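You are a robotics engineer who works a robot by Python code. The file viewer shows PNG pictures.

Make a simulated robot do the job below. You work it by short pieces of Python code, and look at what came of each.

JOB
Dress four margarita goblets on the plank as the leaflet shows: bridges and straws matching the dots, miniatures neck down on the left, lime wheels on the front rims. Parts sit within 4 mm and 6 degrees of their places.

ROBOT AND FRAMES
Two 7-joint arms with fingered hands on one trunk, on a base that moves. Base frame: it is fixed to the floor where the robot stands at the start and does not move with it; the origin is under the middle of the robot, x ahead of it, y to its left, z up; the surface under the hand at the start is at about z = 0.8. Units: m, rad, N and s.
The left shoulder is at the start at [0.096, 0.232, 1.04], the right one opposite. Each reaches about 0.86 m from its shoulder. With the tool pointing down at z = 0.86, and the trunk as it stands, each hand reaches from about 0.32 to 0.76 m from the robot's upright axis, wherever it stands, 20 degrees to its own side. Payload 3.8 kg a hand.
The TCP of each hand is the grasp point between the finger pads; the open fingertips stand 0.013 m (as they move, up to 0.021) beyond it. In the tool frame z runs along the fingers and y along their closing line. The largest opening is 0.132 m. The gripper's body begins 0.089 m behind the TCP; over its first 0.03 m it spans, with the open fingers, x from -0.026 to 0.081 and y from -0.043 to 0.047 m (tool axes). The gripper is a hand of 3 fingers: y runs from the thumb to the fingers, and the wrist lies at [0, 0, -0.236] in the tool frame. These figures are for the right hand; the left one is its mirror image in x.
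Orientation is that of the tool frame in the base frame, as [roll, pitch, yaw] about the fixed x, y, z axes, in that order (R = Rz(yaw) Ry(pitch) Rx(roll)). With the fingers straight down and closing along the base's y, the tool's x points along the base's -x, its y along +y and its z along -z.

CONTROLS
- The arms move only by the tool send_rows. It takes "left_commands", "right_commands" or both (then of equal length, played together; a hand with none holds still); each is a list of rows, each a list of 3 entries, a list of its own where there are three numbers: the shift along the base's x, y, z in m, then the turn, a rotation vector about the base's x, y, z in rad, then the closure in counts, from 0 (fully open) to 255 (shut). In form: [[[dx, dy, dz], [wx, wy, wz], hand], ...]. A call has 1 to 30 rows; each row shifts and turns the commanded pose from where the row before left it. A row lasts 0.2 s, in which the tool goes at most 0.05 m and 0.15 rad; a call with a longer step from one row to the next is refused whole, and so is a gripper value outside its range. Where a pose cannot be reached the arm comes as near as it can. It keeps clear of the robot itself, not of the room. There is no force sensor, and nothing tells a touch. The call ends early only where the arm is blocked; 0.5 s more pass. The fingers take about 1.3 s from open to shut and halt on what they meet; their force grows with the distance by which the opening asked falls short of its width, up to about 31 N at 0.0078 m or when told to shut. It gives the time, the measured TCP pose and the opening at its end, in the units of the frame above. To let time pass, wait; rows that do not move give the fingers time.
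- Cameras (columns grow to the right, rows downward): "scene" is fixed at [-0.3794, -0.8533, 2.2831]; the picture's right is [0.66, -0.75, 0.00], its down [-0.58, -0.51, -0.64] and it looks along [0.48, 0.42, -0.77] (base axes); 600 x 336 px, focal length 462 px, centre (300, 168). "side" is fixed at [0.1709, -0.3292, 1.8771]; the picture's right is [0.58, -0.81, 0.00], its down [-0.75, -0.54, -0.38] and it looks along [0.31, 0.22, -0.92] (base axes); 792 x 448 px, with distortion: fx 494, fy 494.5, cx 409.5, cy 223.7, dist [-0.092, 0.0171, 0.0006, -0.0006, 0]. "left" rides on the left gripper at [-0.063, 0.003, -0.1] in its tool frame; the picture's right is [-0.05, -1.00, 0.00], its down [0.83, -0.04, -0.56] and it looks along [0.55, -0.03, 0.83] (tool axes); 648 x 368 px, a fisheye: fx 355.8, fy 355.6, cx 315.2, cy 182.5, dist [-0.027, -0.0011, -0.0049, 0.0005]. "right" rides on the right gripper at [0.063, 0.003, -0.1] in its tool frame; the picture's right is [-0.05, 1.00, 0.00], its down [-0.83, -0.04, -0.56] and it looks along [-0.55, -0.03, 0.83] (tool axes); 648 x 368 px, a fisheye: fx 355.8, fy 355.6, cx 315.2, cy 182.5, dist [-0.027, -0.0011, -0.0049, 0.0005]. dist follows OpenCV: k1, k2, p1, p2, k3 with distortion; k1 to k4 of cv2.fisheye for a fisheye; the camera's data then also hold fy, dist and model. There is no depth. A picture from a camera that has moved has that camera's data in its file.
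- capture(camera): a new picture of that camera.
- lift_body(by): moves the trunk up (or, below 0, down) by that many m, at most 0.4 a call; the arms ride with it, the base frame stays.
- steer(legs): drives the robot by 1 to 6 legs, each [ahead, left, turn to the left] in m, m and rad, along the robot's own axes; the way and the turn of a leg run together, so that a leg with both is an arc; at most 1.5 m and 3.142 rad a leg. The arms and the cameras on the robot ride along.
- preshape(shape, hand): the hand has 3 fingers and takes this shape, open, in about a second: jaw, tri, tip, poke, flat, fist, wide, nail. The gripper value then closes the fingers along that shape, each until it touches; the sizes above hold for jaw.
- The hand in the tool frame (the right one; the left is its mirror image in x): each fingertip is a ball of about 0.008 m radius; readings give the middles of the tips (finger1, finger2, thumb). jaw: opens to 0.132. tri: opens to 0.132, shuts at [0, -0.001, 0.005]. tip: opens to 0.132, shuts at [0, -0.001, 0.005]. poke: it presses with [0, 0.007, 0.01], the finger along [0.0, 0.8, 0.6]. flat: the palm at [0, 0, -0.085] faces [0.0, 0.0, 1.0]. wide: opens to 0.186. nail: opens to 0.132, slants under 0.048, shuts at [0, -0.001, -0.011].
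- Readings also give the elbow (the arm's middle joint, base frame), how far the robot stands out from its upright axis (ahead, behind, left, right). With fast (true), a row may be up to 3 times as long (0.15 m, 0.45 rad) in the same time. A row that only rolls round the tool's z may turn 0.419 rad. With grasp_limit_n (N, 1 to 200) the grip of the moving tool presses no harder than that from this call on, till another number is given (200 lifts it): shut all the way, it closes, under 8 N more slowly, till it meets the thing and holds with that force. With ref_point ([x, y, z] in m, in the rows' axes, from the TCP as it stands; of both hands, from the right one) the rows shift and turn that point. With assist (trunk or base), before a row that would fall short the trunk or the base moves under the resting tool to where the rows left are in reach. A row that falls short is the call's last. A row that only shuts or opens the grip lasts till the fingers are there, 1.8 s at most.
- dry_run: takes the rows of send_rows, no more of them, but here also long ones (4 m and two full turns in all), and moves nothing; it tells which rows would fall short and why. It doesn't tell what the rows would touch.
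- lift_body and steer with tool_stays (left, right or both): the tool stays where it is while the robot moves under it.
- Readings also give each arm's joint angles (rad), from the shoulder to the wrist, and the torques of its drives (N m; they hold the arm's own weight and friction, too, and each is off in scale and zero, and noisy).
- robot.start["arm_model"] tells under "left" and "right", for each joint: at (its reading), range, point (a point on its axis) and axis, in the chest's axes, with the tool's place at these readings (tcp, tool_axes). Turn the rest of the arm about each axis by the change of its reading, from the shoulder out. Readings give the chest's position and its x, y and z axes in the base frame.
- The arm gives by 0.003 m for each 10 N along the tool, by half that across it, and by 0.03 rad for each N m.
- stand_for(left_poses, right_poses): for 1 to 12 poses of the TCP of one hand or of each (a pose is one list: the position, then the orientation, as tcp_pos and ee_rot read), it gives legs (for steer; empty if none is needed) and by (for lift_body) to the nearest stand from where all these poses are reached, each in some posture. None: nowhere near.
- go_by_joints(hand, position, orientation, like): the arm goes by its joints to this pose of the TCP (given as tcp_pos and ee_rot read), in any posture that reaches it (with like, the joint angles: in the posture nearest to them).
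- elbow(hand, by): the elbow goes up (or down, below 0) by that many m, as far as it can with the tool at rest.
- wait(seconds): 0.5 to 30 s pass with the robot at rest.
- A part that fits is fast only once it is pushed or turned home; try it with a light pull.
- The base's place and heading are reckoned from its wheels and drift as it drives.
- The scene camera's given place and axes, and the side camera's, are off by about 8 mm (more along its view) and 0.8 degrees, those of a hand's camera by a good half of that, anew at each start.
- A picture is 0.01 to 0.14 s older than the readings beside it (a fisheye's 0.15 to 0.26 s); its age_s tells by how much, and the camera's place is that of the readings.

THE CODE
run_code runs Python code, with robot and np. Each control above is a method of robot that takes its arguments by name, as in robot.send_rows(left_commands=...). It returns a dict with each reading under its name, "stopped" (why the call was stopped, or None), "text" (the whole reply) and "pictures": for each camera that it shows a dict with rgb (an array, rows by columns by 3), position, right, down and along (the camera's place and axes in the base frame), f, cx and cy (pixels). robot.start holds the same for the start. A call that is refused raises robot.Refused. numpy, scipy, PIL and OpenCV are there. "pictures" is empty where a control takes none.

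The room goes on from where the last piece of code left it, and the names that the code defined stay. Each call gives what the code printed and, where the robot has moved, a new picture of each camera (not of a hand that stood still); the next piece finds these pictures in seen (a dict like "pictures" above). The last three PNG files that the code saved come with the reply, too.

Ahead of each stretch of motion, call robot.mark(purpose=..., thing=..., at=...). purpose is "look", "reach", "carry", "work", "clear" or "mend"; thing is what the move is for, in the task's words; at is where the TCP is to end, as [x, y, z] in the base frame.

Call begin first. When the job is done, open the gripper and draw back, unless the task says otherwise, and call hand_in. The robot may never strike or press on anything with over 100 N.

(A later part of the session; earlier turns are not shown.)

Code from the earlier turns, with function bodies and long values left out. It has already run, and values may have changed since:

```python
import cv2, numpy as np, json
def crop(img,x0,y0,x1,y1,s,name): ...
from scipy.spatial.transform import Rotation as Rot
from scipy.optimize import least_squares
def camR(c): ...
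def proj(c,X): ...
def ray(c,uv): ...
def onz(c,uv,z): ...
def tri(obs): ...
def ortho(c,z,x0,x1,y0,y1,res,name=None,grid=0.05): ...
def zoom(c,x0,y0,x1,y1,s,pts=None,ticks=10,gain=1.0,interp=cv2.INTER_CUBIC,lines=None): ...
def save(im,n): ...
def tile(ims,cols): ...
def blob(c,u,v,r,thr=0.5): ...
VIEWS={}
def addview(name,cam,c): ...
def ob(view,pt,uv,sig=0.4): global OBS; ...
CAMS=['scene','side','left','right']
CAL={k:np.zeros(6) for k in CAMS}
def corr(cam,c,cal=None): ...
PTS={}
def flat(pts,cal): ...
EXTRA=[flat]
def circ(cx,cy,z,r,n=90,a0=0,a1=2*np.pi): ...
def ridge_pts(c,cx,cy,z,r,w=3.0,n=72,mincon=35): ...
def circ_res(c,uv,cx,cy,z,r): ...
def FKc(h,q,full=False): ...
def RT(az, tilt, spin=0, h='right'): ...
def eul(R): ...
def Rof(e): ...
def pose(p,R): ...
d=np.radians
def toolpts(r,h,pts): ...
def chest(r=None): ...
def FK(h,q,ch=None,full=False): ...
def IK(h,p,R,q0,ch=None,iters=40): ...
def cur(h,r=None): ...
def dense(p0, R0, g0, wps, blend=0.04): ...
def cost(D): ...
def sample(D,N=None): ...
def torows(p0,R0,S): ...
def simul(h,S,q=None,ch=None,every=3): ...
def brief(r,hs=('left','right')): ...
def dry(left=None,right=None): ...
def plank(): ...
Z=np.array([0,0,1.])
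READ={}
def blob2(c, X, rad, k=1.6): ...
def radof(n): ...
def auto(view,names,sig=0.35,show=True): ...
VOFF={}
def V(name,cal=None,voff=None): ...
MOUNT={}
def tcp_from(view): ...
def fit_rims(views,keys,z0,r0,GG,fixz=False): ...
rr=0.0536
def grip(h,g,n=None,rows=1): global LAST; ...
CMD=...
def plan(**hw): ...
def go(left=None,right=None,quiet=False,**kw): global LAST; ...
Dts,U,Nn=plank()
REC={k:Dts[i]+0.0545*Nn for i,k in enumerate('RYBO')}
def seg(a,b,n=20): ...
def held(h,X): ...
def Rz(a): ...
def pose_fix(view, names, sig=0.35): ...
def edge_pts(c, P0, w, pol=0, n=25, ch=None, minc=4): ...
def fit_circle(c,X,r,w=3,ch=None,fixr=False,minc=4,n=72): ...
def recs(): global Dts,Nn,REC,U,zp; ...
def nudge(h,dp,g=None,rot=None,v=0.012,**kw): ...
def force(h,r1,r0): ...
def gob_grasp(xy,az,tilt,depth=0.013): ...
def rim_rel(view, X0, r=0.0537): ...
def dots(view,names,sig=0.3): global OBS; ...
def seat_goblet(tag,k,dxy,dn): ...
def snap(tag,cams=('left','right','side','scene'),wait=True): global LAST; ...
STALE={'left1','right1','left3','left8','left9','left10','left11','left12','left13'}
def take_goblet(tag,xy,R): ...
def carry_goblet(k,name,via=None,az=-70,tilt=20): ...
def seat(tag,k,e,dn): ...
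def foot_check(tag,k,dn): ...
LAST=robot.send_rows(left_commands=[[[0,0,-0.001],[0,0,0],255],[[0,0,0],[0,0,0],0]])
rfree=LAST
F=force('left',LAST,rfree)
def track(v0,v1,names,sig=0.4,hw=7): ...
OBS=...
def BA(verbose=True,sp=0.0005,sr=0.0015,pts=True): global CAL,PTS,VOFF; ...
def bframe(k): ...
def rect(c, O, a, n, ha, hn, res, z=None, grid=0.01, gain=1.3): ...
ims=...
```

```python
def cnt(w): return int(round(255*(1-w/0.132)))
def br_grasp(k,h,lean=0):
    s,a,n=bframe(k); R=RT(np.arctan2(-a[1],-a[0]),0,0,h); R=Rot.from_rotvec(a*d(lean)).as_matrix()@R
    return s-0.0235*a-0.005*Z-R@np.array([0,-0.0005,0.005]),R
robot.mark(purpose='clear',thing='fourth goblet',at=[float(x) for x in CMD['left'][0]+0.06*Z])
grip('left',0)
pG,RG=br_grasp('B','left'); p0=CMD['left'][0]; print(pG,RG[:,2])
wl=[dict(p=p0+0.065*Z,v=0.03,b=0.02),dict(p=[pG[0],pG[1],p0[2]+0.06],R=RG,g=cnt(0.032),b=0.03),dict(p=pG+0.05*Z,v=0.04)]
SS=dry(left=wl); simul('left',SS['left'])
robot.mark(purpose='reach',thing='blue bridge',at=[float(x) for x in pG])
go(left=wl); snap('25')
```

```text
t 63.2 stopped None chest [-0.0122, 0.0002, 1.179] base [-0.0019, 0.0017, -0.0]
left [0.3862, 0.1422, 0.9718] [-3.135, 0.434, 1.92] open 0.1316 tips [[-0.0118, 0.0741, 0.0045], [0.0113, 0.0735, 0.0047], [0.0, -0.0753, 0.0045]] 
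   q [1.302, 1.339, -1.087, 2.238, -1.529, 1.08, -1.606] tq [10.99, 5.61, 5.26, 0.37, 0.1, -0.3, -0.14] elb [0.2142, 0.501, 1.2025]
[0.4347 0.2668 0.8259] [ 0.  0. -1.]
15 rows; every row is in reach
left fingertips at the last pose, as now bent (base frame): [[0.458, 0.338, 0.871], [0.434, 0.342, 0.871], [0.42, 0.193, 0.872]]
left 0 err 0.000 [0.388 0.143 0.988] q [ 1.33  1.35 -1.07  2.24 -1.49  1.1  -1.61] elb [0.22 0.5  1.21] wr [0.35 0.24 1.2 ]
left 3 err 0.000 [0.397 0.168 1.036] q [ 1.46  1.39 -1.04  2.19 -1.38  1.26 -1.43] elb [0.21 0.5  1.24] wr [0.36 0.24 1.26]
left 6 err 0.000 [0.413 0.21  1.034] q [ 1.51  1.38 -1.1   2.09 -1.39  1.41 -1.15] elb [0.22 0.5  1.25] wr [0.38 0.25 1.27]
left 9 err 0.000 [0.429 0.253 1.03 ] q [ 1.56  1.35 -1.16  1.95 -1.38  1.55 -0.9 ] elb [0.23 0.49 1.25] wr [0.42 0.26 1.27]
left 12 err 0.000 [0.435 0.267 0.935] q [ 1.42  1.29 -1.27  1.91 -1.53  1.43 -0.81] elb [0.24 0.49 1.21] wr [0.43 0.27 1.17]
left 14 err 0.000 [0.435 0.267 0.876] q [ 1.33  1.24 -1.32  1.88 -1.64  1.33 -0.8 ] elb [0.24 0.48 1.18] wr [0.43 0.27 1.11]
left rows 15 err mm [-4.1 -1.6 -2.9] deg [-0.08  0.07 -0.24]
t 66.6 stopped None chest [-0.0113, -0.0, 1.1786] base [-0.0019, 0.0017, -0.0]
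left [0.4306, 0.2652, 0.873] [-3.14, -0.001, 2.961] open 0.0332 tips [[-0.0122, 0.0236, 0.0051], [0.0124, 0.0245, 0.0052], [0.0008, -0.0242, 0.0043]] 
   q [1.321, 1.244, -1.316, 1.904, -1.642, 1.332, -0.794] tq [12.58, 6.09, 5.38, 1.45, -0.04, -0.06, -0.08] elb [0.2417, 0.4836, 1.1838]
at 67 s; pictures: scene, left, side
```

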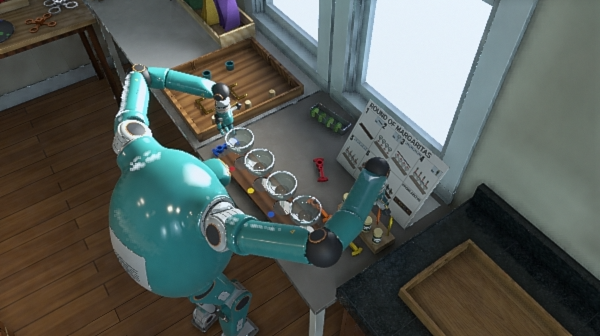

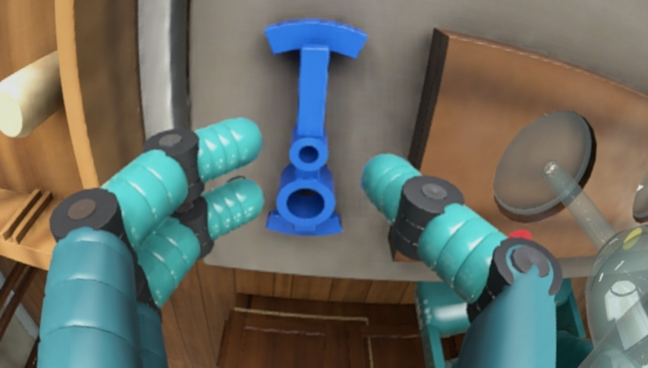

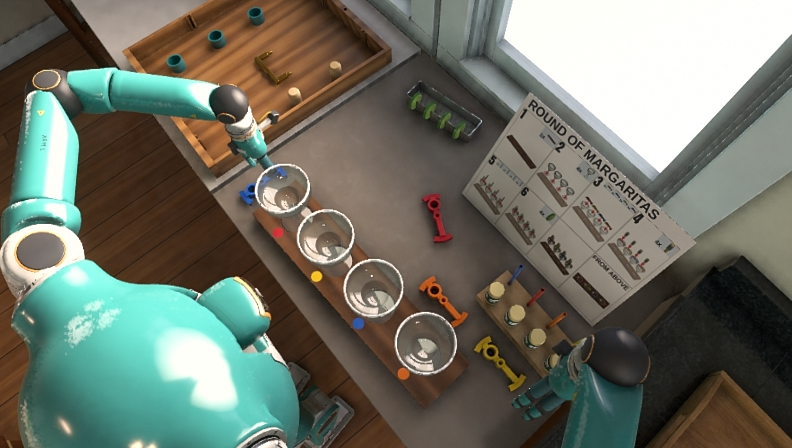

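```python
def tool_cam(view):
    k,c=VIEWS[view]; c=corr(k,c); p,R=tcp_from(view); o=dict(c); o['position']=R.T@(c['position']-p)
    for a in('right','down','along'): o[a]=R.T@c[a]
    return o
def on_plane(c,uv,P0,n):
    dd=ray(c,uv); return c['position']+dd*(((np.array(P0)-c['position'])@n)/(dd@n))[...,None]
ct=tool_cam('left25')
for nm,uv,x in [('f1 mid joint',(84,209),-0.022),('f1 distal joint',(170,141),-0.021),('thumb mid',(531,255),-0.011),('thumb dist',(433,189),-0.009),('f1 tip',(240,140),-0.012),('f2 tip',(243,198),0.012),('thumb tip',(384,176),0.0)]:
    print(nm,on_plane(ct,np.array(uv,float),[x,0,0],np.array([1.,0,0])))
print('read',cur('left')[0],'cam',tcp_from('left25')[0],'cmd',CMD['left'][0])
def holes(view,k,X=None,z=None,show=True,ob_=True,w=5):
    c=V(view); out=[]; X=X or (PTS[k+'b'],PTS[k+'s'])
    for x0,r0,nm in zip(X,(0.0092,0.0044),'bs'):
        x0=np.array(x0); 
        if z is not None: x0[2]=z
        f=fit_circle(c,x0,r0,w=w if nm=='b' else min(w,4),ch=[1,1,1],n=48); out.append(np.r_[f[0][:2],x0[2]])
        print(view,k+nm,f[0],f[1],'%.2f'%f[2],'d mm',np.round(1000*(out[-1]-x0),1))
        if ob_: ob(view,k+nm,proj(c,out[-1]),0.3)
    return out
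hb,hs=holes('left25','B')
c=V('left25'); pts=toolpts(LAST,'left',LAST['left_fingertips'])
save(zoom(c,200,0,440,260,4,ticks=20,lines=[proj(c,circ(*hb,0.0092)),proj(c,circ(*hs,0.0044)),proj(c,circ(*hb,0.0153))]+[proj(c,circ(*q,0.008)) for q in pts]),'a.png')
```

```text
f1 mid joint [-0.022   0.0455 -0.0502]
f1 distal joint [-0.021   0.0365 -0.0195]
thumb mid [-0.011  -0.0525 -0.0479]
thumb dist [-0.009  -0.0346 -0.0192]
f1 tip [-0.012   0.0215 -0.0012]
f2 tip [0.012  0.0224 0.0011]
thumb tip [ 0.     -0.025   0.0003]
read [0.4305 0.2653 0.8733] cam [0.4322 0.2658 0.8746] cmd [0.4347 0.2668 0.8759]
left25 Bb [0.3832 0.2752 0.0098] 48 0.08 d mm [ 0.1 -0.3  0. ]
left25 Bs [0.4119 0.2696 0.0047] 48 0.06 d mm [ 0.4 -0.9  0. ]
at 67 s; pictures: a.png
```

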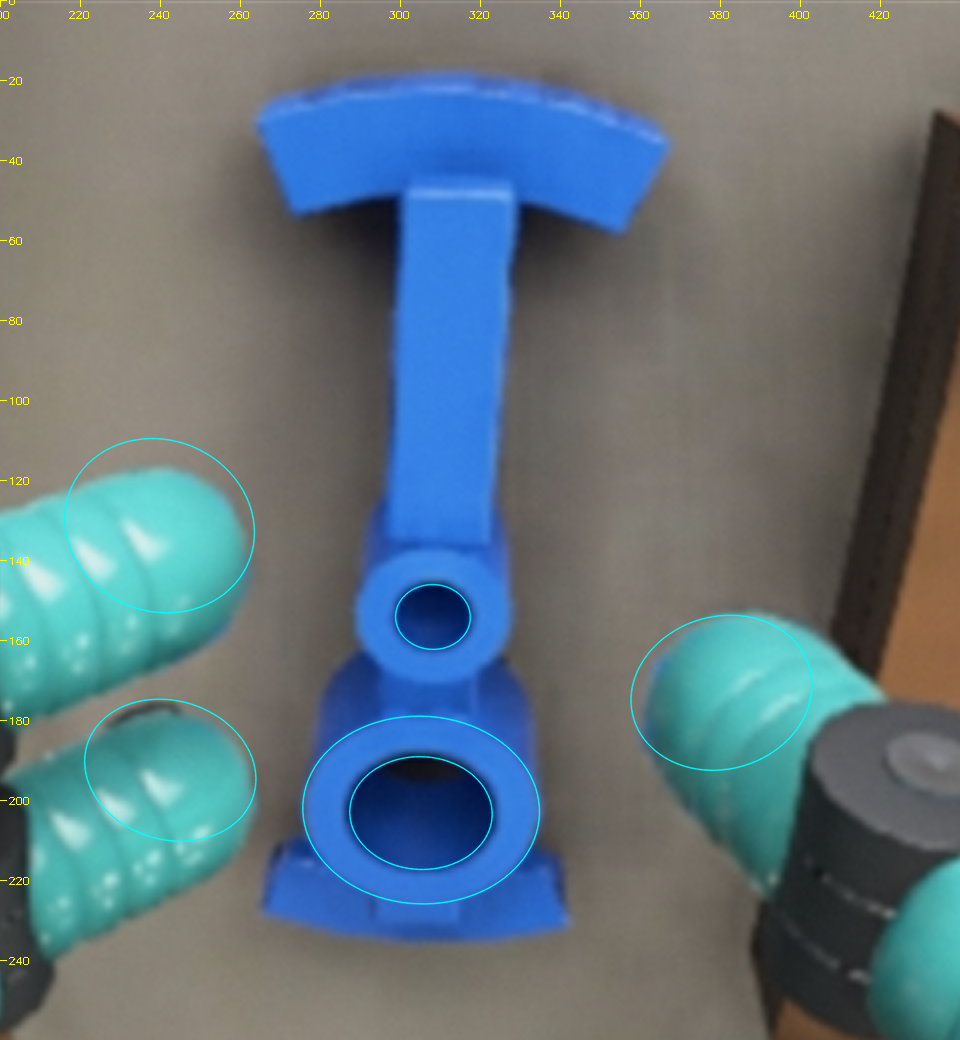

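```python
for k in ['left','right']:
    seenp=[]; ms=[]
    for v,(cam,c) in VIEWS.items():
        if cam==k and v not in STALE:
            rd=READ.get(v,robot.start if v.endswith('0') and len(v)==len(k)+1 else None)
            if rd is None: continue
            key=tuple(np.round(c['position'],4))
            if key in seenp: continue
            seenp.append(key); p,R=cur(k,rd); ms.append(np.r_[R.T@(c['position']-p),Rot.from_matrix(MOUNT[k][1].T@R.T@camR(c)).as_rotvec()])
    ms=np.array(ms); print(k,len(ms),ms.mean(0),ms.std(0)); print(np.round(ms[:,:3]*1000,1).tolist())
PTS['Bb'],PTS['Bs']=hb,hs
```

```text
left 22 [-0.0627  0.0036 -0.1001  0.002  -0.001  -0.0027] [0.0009 0.0008 0.0007 0.0013 0.0012 0.0017]
[[-61.5, 3.3, -100.7], [-61.1, 2.8, -100.6], [-63.1, 3.4, -100.4], [-63.7, 2.5, -99.8], [-63.8, 2.5, -99.8], [-61.0, 3.8, -99.3], [-62.4, 3.2, -100.3], [-62.4, 3.7, -99.7], [-63.0, 2.7, -99.4], [-63.1, 3.1, -99.9], [-62.2, 3.6, -99.1], [-63.4, 3.7, -99.9], [-62.1, 4.8, -101.0], [-62.9, 3.7, -99.7], [-61.5, 4.3, -99.9], [-63.4, 4.6, -100.9], [-61.8, 3.2, -101.1], [-63.7, 3.9, -99.0], [-63.2, 5.7, -99.3], [-63.2, 3.2, -100.8], [-64.0, 4.1, -100.6], [-63.1, 4.1, -102.0]]
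right 14 [ 0.0628  0.0023 -0.1003  0.0027 -0.0001  0.0005] [0.0005 0.0006 0.0003 0.0008 0.0002 0.0003]
[[61.7, 2.6, -100.9], [62.8, 2.1, -100.2], [62.8, 2.1, -100.2], [62.9, 2.1, -100.1], [62.9, 2.1, -100.1], [62.9, 2.1, -100.2], [62.8, 2.2, -100.2], [62.9, 2.1, -100.2], [62.9, 2.1, -100.1], [62.9, 2.1, -100.2], [62.7, 2.0, -100.2], [62.8, 2.1, -100.2], [62.8, 2.1, -100.1], [64.3, 4.5, -101.0]]
at 67 s; pictures: none, as the robot has not moved
```

```python
RL=MOUNT['left'][1]@Rot.from_rotvec([0.002,-0.001,-0.0027]).as_matrix(); Mx=np.diag([-1.,1,1])
print(Rot.from_matrix(MOUNT['right'][1].T@Mx@RL@Mx).as_rotvec())
MOUNT['left']=(np.array([-0.0628,0.0032,-0.1001]),RL); MOUNT['right']=(np.array([0.0628,0.0032,-0.1001]),Mx@RL@Mx)
def terr(view):
    h=VIEWS[view][0]; p,R=tcp_from(view); return p-CMD[h][0],Rot.from_matrix(R@CMD[h][1].T).as_rotvec()
print(terr('left25'))
pG,RG=br_grasp('B','left'); e,er=terr('left25')
go(left=[dict(p=pG-0.6*e*[1,1,0]+0.02*Z,R=RG,v=0.02,b=0.01),dict(p=pG-0.6*e*[1,1,0]+0.0008*Z,v=0.012)],quiet=True); snap('26',('left',))
hb,hs=holes('left26','B'); p,R=tcp_from('left26'); print('terr',terr('left26'),'small in tool',R.T@(hs-p),'big',R.T@(hb-p))
```

```text
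[-0.0003  0.001   0.0005]
(array([-0.004 , -0.0008, -0.0005]), array([-0.0017,  0.0008, -0.0021]))
left rows 4 err mm [-2.6 -0.4 -0.1] deg [-0.04 -0.05  0.23]
left26 Bb [0.3844 0.2756 0.0097] 48 0.05 d mm [1.2 0.4 0. ]
left26 Bs [0.4127 0.2701 0.0046] 48 0.07 d mm [0.8 0.5 0. ]
terr (array([-0.003 ,  0.0011,  0.0008]), array([-0.0028, -0.0018,  0.0059])) small in tool [ 0.022  -0.0011  0.0015] big [ 0.0508 -0.001   0.0013]
at 69 s; pictures: scene, left, side
```

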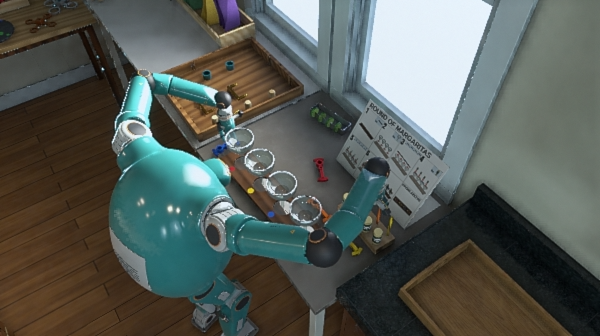

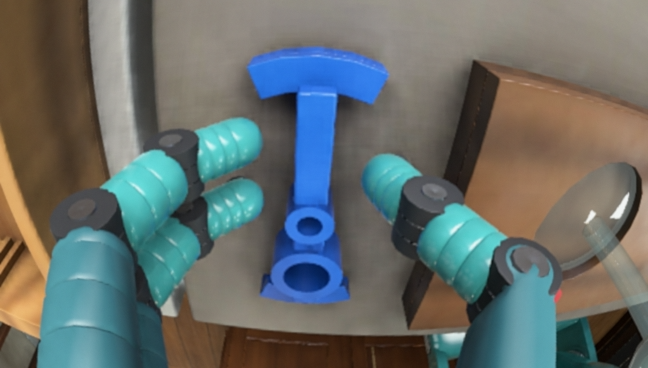

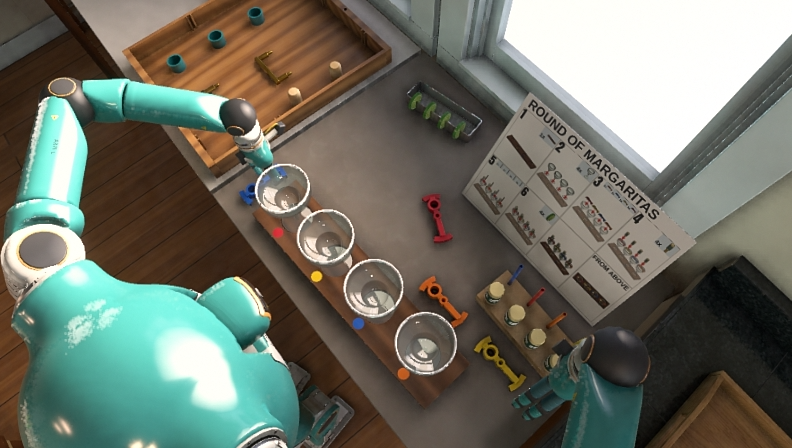

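```python
R=CMD['left'][1]
nudge('left',R@np.array([-0.0013,-0.0003,0.0012]),quiet=True)
grip('left',255,10); snap('27',('left',),wait=False)
c=V('left27')
hb,hs=holes('left27','B',X=(hb,hs),ob_=False); p,R=tcp_from('left27'); print('terr',terr('left27'),'small in tool',R.T@(hs-p),'big',R.T@(hb-p))
save(zoom(c,200,20,440,320,4,ticks=20,lines=[proj(c,circ(*hb,0.0092)),proj(c,circ(*hs,0.0044))]),'a.png')
```

```text
left rows 1 err mm [-3.7 -0.3  1.2] deg [-0.15  0.03  0.4 ]
t 71.3 stopped None chest [-0.0114, -0.0, 1.1786] base [-0.0019, 0.0017, -0.0]
left [0.4349, 0.2652, 0.8267] [-3.139, 0.002, 2.956] open 0.0093 tips [[-0.0121, 0.0122, 0.0057], [0.0119, 0.0114, 0.0056], [0.0004, -0.0121, 0.0043]] 
   q [1.253, 1.182, -1.349, 1.834, -1.719, 1.262, -0.812] tq [11.86, 6.37, 5.14, 1.19, 0.07, 0.06, -0.11] elb [0.2442, 0.4795, 1.1575]
left27 Bb [0.3824 0.2746 0.0097] 48 0.08 d mm [-1.9 -1.   0. ]
left27 Bs [0.411  0.27   0.0047] 48 0.08 d mm [-1.7 -0.1  0. ]
terr (array([-0.0038,  0.0015,  0.0011]), array([ 0.0002, -0.0022,  0.0053])) small in tool [ 0.024  -0.0014  0.0006] big [ 0.0529 -0.0023  0.0004]
at 71 s; pictures: scene, left, side, a.png
```

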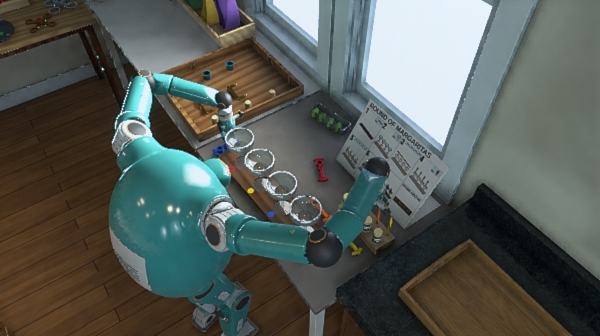

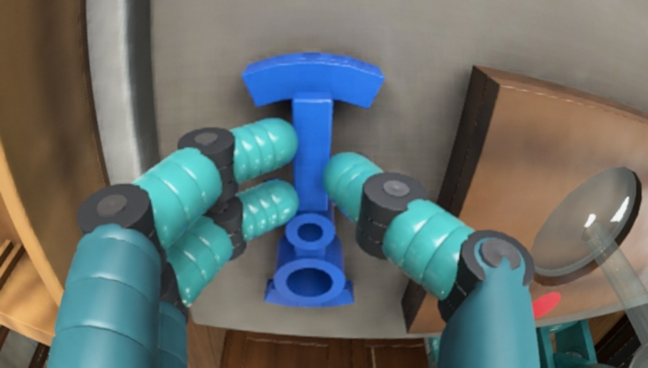

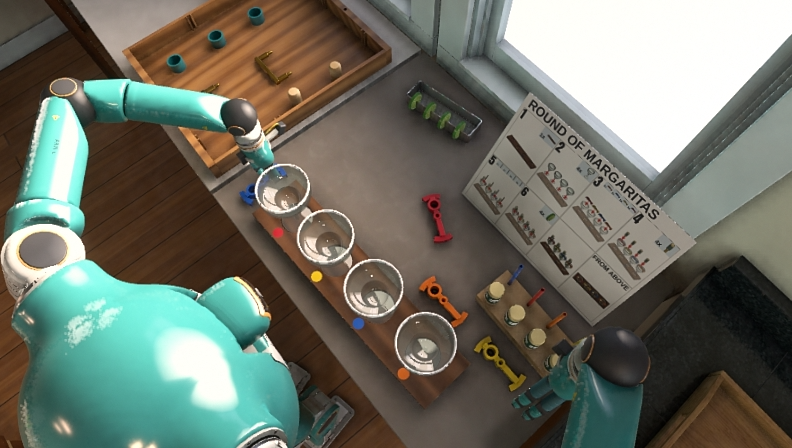

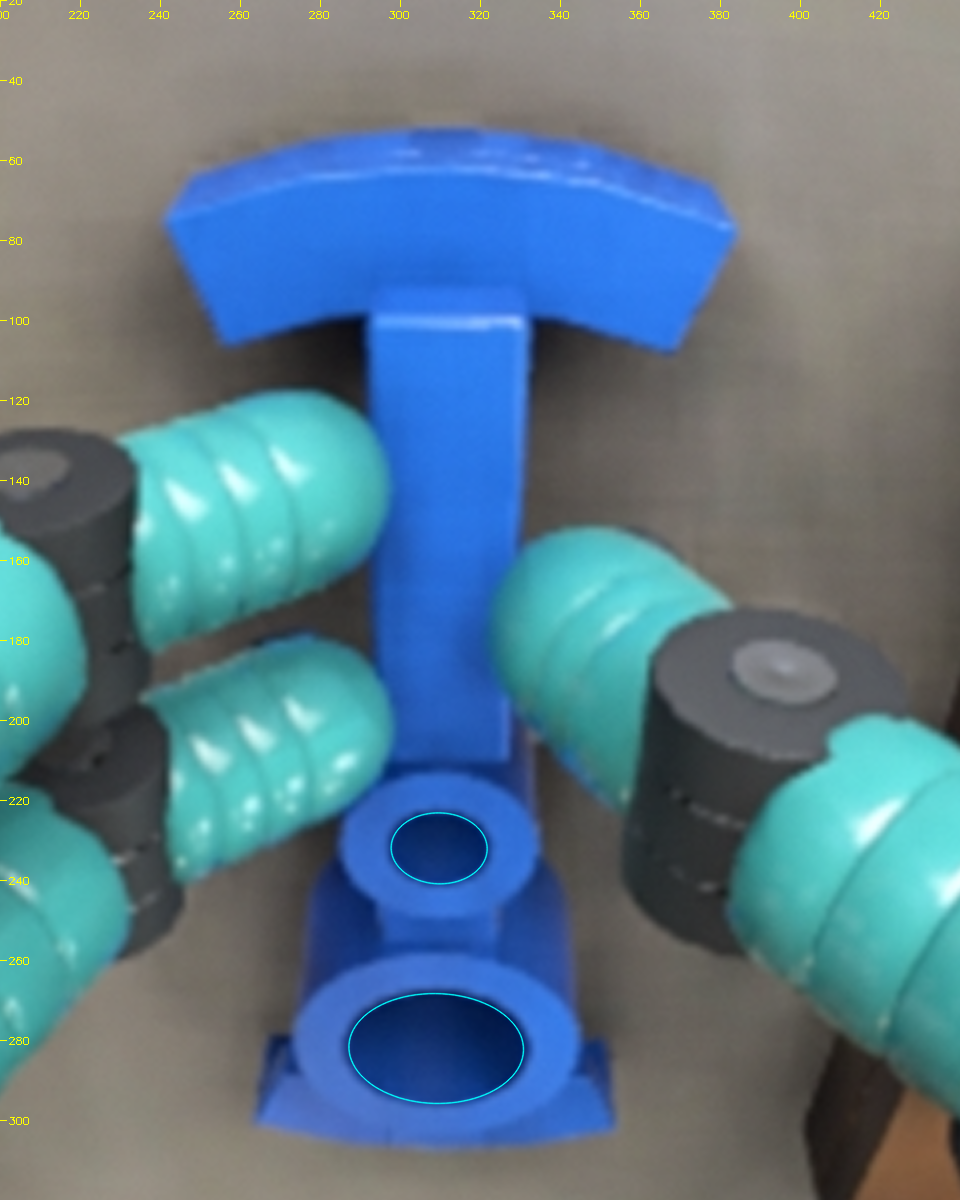

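```python
st_,bt_=R.T@(hs-p),R.T@(hb-p)
GOB,ZR,_=fit_rims([(v,k) for v in('side25','scene25') for k in 'OBYR']+[('right25',k) for k in 'O'],list('OBYR'),0.980,rr,{k:REC[k] for k in 'OBYR'}); print(REC)
def br_place(k,h,st_,bt_,R0,hover):
    a=R0@(bt_-st_); R=Rz(np.arctan2(U[1],U[0])-np.arctan2(a[1],a[0]))@R0
    return np.array([*GOB[k],ZR+0.002+0.0115+hover])-R@st_,R
pP,RP=br_place('B','left',st_,bt_,CMD['left'][1],0.016); pP=pP+[0.002,0,0]; p0=CMD['left'][0]
wl=[dict(p=p0+0.03*Z,v=0.02,b=0.01),dict(p=[p0[0],p0[1],1.045],v=0.045,b=0.03),dict(p=[pP[0],pP[1],1.045],R=RP,b=0.02),dict(p=pP,v=0.018)]
SS=dry(left=wl); simul('left',SS['left'])
robot.mark(purpose='carry',thing='blue bridge',at=[float(x) for x in pP-0.016*Z])
go(left=wl); snap('28')
```

```text
{'O': array([ 0.3062, -0.2726]), 'B': array([ 0.3331, -0.1361]), 'Y': array([0.3609, 0.0008]), 'R': array([0.3901, 0.1377])} z 0.9793 r 0.0533 [71, 65, 62, 62, 59, 68, 62, 59, 67] med 0.13
{'R': array([0.3882, 0.1382, 0.8296]), 'Y': array([0.3604, 0.0011, 0.8295]), 'B': array([ 0.3325, -0.136 ,  0.8294]), 'O': array([ 0.3044, -0.273 ,  0.8295])}
20 rows; every row is in reach
left fingertips at the last pose, as now bent (base frame): [[0.338, -0.174, 1.005], [0.344, -0.15, 1.005], [0.318, -0.157, 1.006]]
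left 0 err 0.000 [0.439 0.265 0.836] q [ 1.27  1.18 -1.34  1.83 -1.7   1.28 -0.82] elb [0.25 0.48 1.16] wr [0.44 0.27 1.07]
left 3 err 0.000 [0.439 0.265 0.948] q [ 1.44  1.29 -1.25  1.9  -1.51  1.46 -0.83] elb [0.24 0.49 1.22] wr [0.44 0.27 1.18]
left 6 err 0.000 [0.429 0.226 1.045] q [ 1.62  1.25 -1.16  1.91 -1.36  1.65 -0.88] elb [0.25 0.47 1.25] wr [0.43 0.23 1.28]
left 9 err 0.000 [0.402 0.121 1.045] q [ 1.7   1.   -1.16  1.95 -1.36  1.66 -0.98] elb [0.3  0.4  1.25] wr [0.4  0.12 1.28]
left 12 err 0.000 [0.376 0.016 1.045] q [ 1.78  0.71 -1.17  1.87 -1.38  1.66 -1.15] elb [0.34 0.31 1.25] wr [0.38 0.02 1.28]
left 15 err 0.000 [ 0.349 -0.089  1.045] q [ 1.87  0.4  -1.18  1.67 -1.41  1.66 -1.43] elb [0.35 0.21 1.25] wr [ 0.35 -0.09  1.28]
left 18 err 0.000 [ 0.331 -0.16   1.019] q [ 1.89  0.18 -1.21  1.48 -1.46  1.63 -1.68] elb [0.34 0.14 1.24] wr [ 0.33 -0.16  1.26]
left 19 err 0.000 [ 0.331 -0.16   1.009] q [ 1.88  0.17 -1.22  1.48 -1.47  1.61 -1.68] elb [0.34 0.14 1.23] wr [ 0.33 -0.16  1.25]
left rows 20 err mm [-1.8  0.6  2. ] deg [ 0.12  0.24 -0.06]
t 75.8 stopped None chest [-0.013, -0.0013, 1.1797] base [-0.0019, 0.0017, -0.0]
left [0.3292, -0.1592, 1.0114] [-3.137, -0.001, 1.34] open 0.0007 tips [[-0.0123, 0.0071, 0.004], [0.012, 0.0059, 0.0053], [0.0006, -0.0062, 0.0031]] 
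   q [1.871, 0.173, -1.218, 1.487, -1.475, 1.618, -1.672] tq [13.66, 5.52, 5.44, 0.29, 0.08, 0.02, -0.03] elb [0.3369, 0.1373, 1.2299]
at 76 s; pictures: scene, left, side
```

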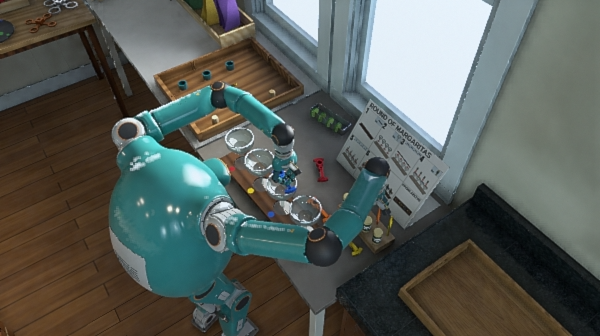

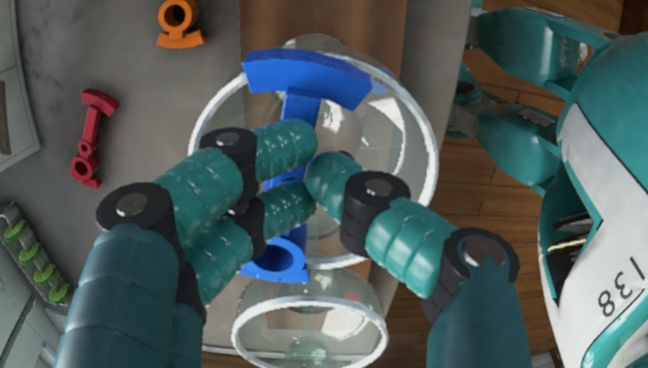

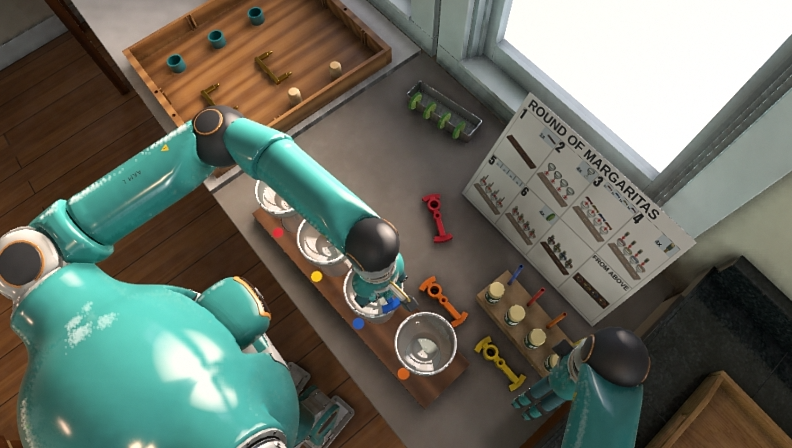

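```python
brief(LAST,['left'])
c=V('left28')
save(zoom(c,170,20,460,330,4,ticks=20,gain=1.4,lines=[proj(c,circ(*GOB['B'],ZR,0.0535))]),'a.png')
save(tile([zoom(V('right28'),380,230,560,368,5,gain=1.4),zoom(V('side28'),335,255,425,335,10,gain=1.3),zoom(V('scene28'),258,160,308,210,14,gain=1.3)],2),'b.png')
```

```text
t 76.3 stopped None chest [-0.0129, -0.0011, 1.1797] base [-0.0019, 0.0017, -0.0]
left [0.3292, -0.1589, 1.0115] [-3.137, 0.001, 1.34] open 0.0 tips [[-0.0117, 0.0041, 0.0047], [0.012, 0.0035, 0.0048], [-0.0002, -0.0035, 0.0027]] 
   q [1.869, 0.175, -1.218, 1.487, -1.475, 1.618, -1.67] tq [13.42, 5.44, 5.74, 0.44, 0.12, 0.07, -0.1] elb [0.3389, 0.1406, 1.2321]
at 76 s; pictures: a.png, b.png
```

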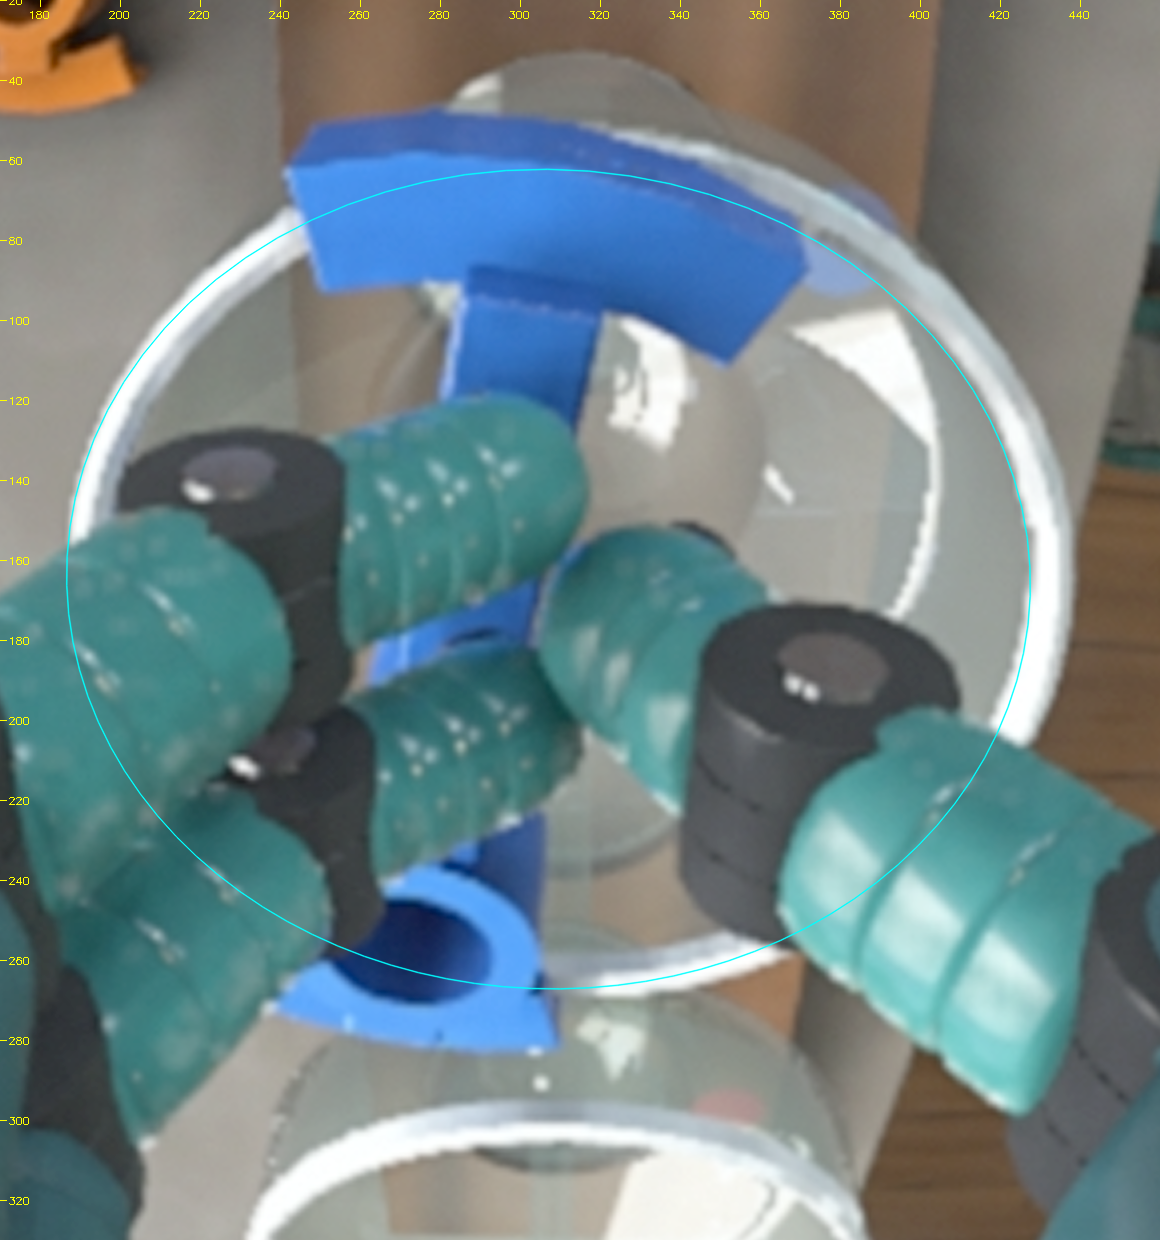

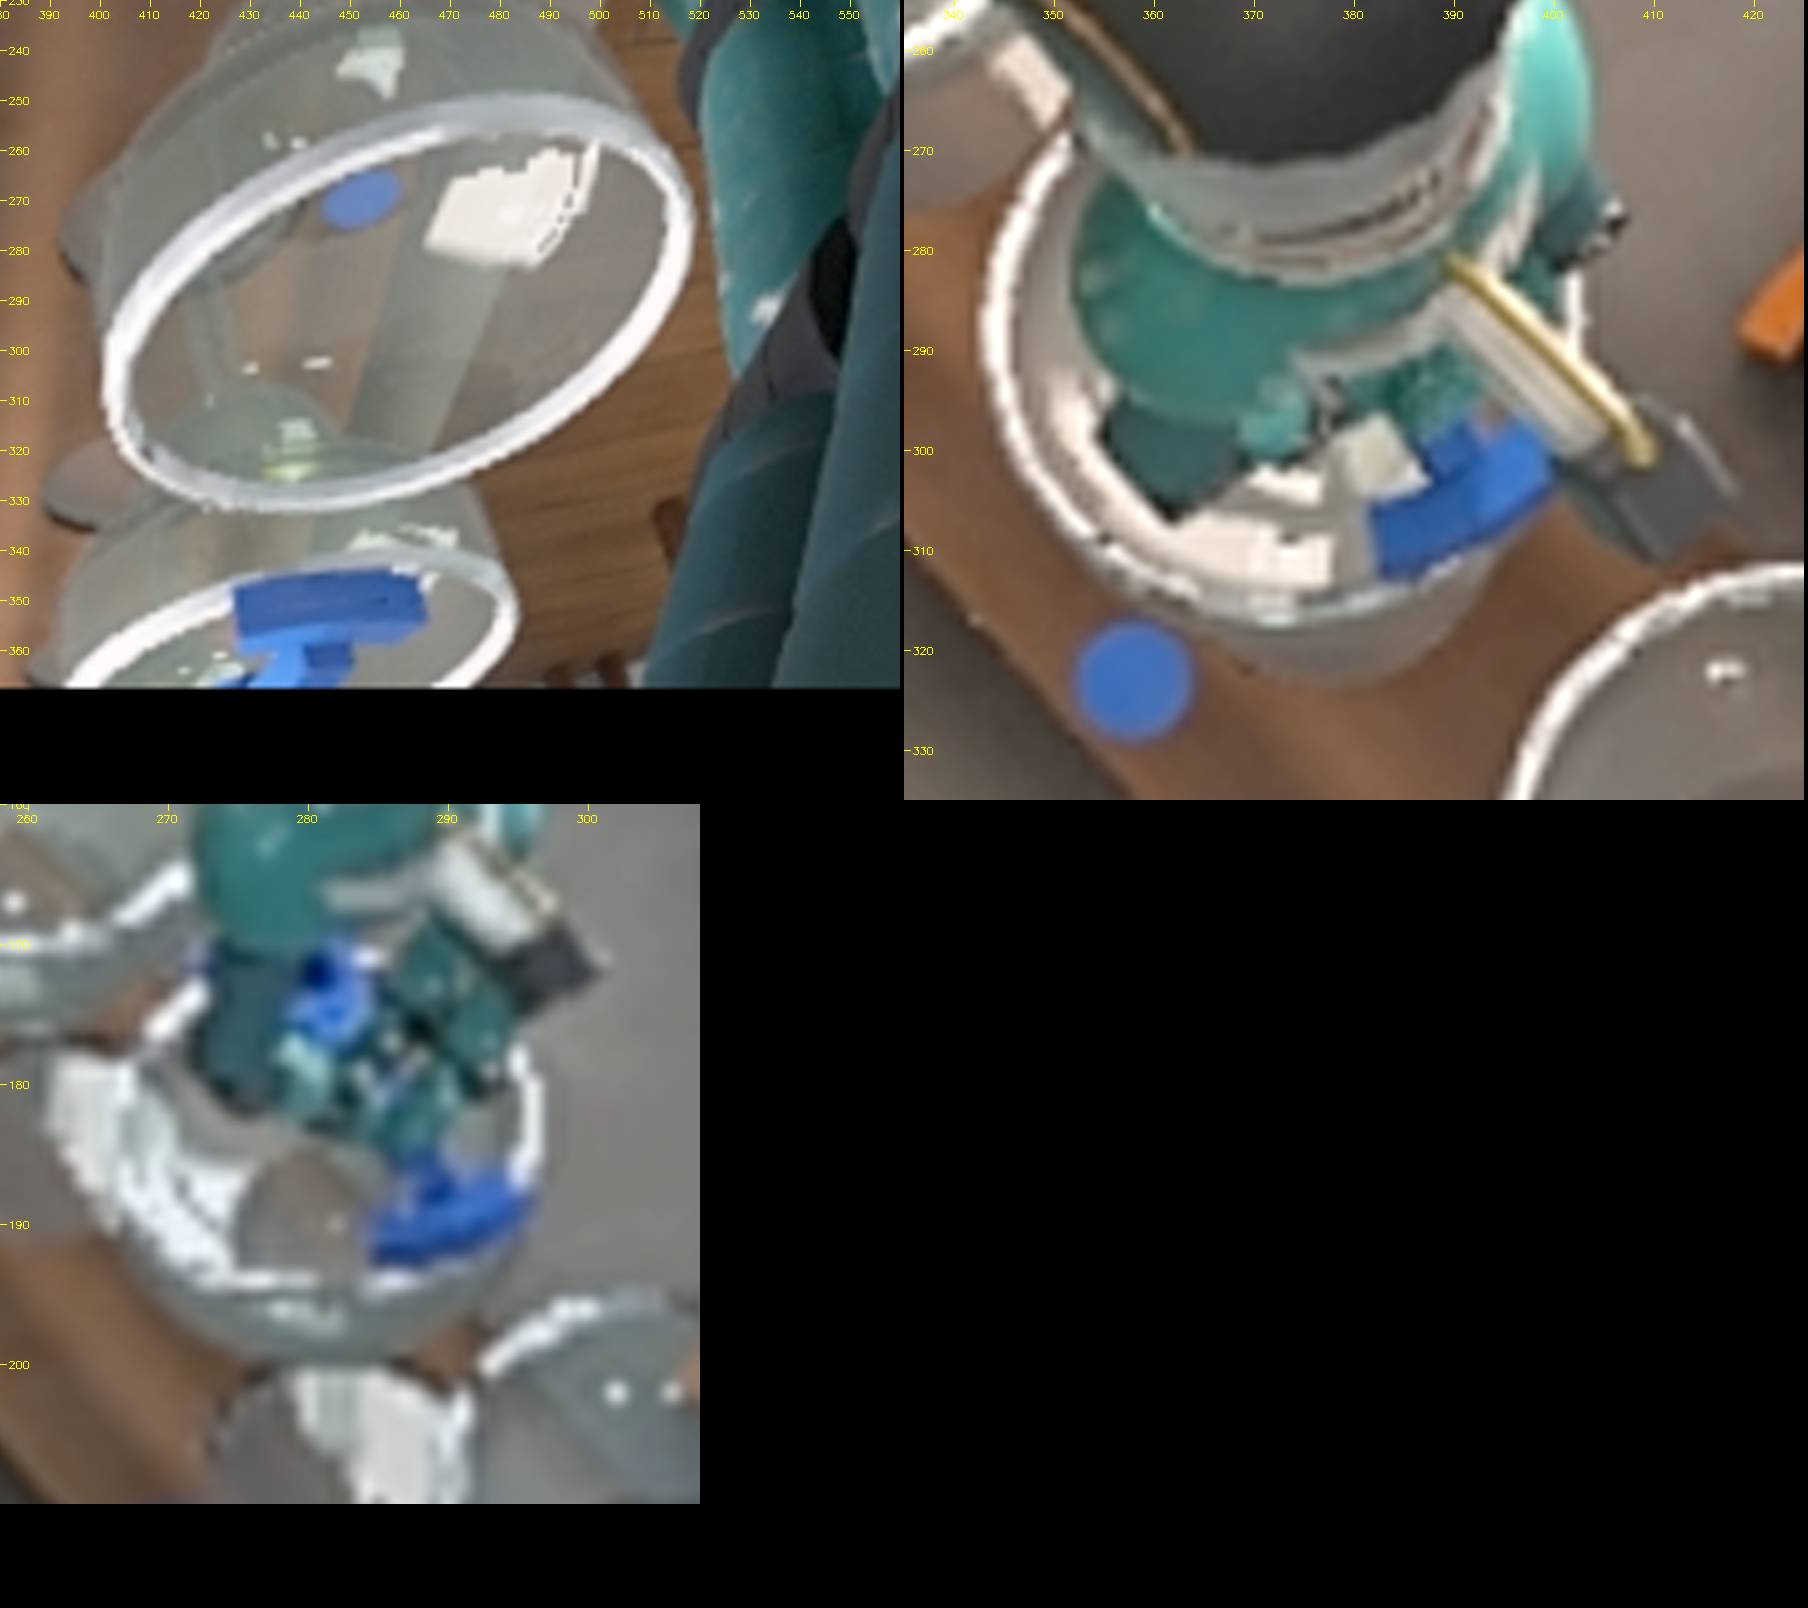

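```python
fit_rims([(v,k) for v in('side28','scene28','right28') for k in 'B'],['B'],ZR,0.0533,GOB,fixz=True); print(GOB['B'])
robot.mark(purpose='mend',thing='blue bridge',at=[float(x) for x in CMD['left'][0]+0.008*Z])
p0=CMD['left'][0]
go(left=[dict(p=p0+0.008*Z,v=0.005)],quiet=True); grip('left',cnt(0.04)); snap('29')
fit_rims([(v,k) for v in('side29','scene29','right29') for k in 'B'],['B'],ZR,0.0533,GOB,fixz=True)
c=V('left29')
save(zoom(c,170,20,460,330,4,ticks=20,gain=1.4,lines=[proj(c,circ(*GOB['B'],ZR,0.0535))]),'a.png')
save(tile([zoom(V('right29'),380,300,520,368,6,gain=1.4),zoom(V('side29'),335,255,425,335,8,gain=1.3)],2),'b.png')
```

```text
{'B': array([ 0.3338, -0.1368])} z 0.9793 r 0.0540 [31, 38, 25] med 0.24
[ 0.3331 -0.1361]
left rows 3 err mm [-1.   0.3  0.4] deg [-0.01  0.21  0.11]
t 78.2 stopped None chest [-0.0129, -0.0011, 1.1797] base [-0.0019, 0.0017, -0.0]
left [0.33, -0.1595, 1.0177] [-3.139, 0.0, 1.34] open 0.0388 tips [[-0.0118, 0.0274, 0.0045], [0.0123, 0.0275, 0.0064], [0.0004, -0.0284, 0.0034]] 
   q [1.881, 0.176, -1.208, 1.48, -1.464, 1.627, -1.677] tq [13.73, 5.25, 5.25, 0.2, 0.09, 0.08, -0.19] elb [0.3398, 0.1408, 1.2325]
{'B': array([ 0.334 , -0.1364])} z 0.9793 r 0.0540 [26, 33, 22] med 0.21
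at 79 s; pictures: scene, left, side, a.png, b.png
```

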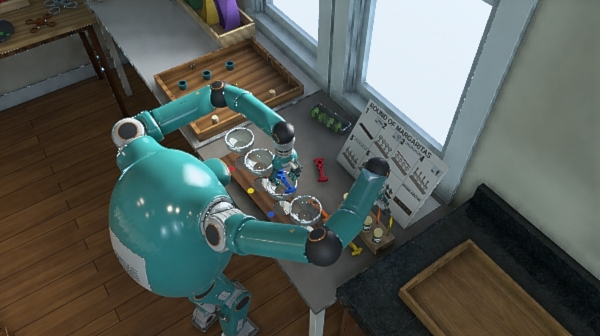

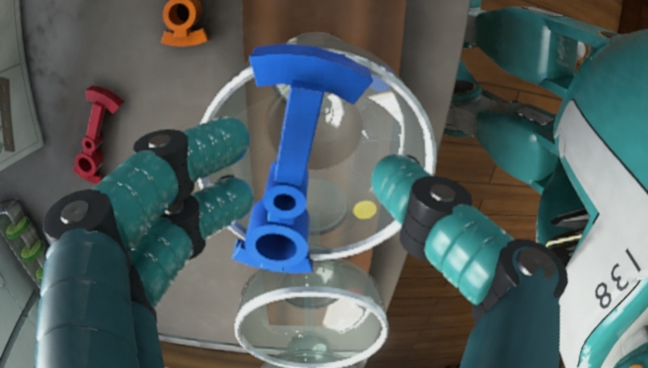

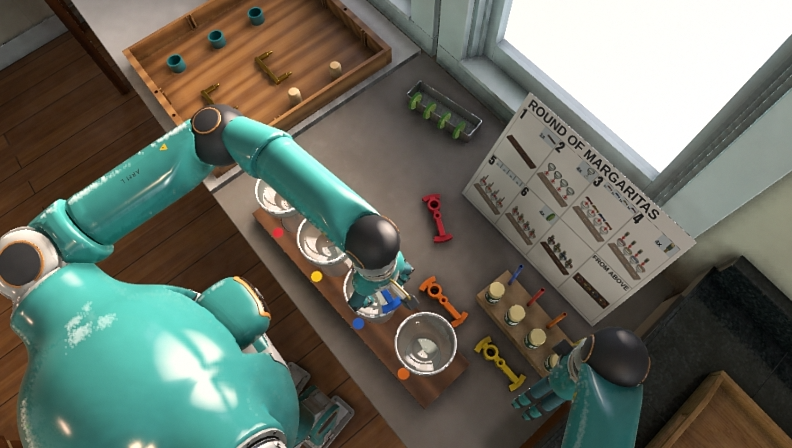

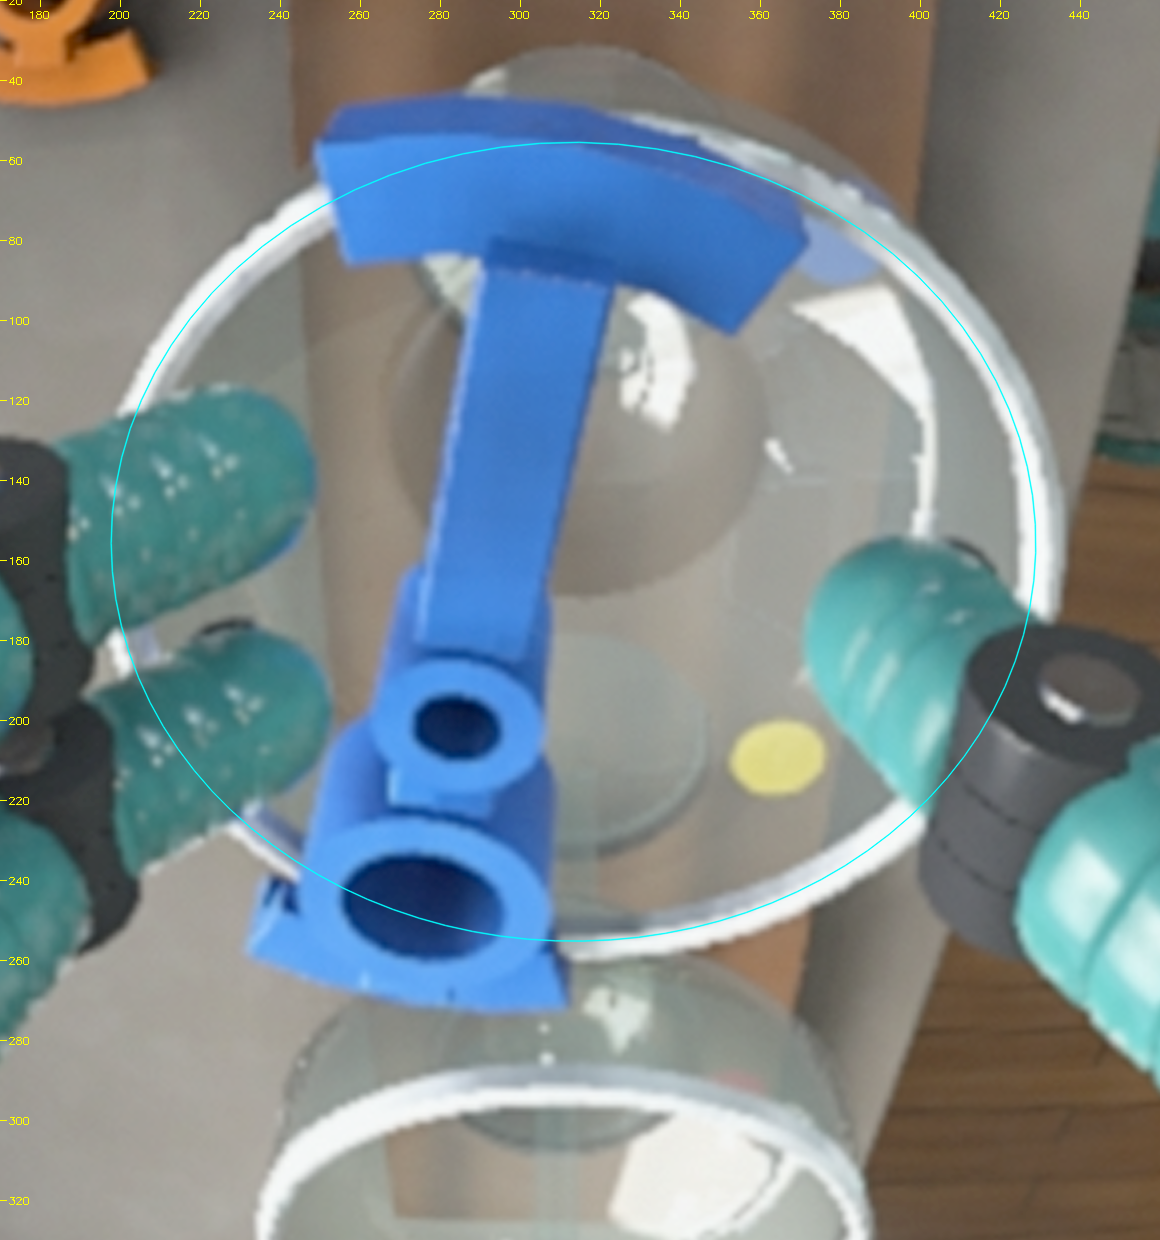

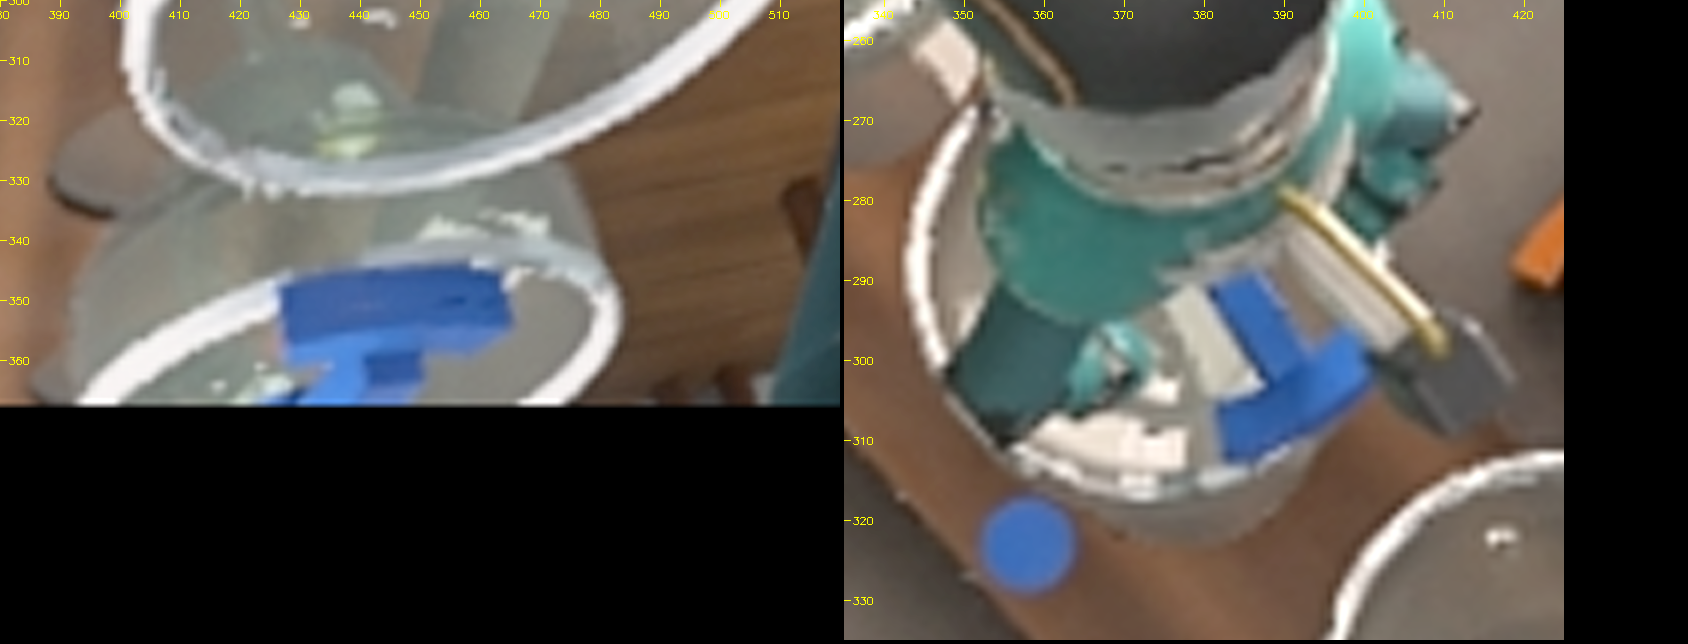

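```python
ims=[zoom(V('left15'),440,60,520,160,5,gain=0.7),zoom(V('left15'),260,290,360,350,5,gain=0.7),zoom(V('left25'),560,200,648,300,5),
     zoom(V('right24'),395,270,460,340,7,gain=0.7),zoom(V('right24'),460,240,525,310,7,gain=0.7),zoom(V('left29'),225,275,325,368,5,gain=0.7)]
save(tile(ims,3),'a.png')
save(tile([zoom(V('left27'),235,45,395,125,6,gain=1.2),zoom(V('left27'),255,200,365,315,6,gain=1.2),zoom(V('left25'),255,10,375,70,8,gain=1.2),zoom(V('left25'),255,125,355,240,6,gain=1.2)],2),'b.png')
```

```text
at 79 s; pictures: a.png, b.png
```

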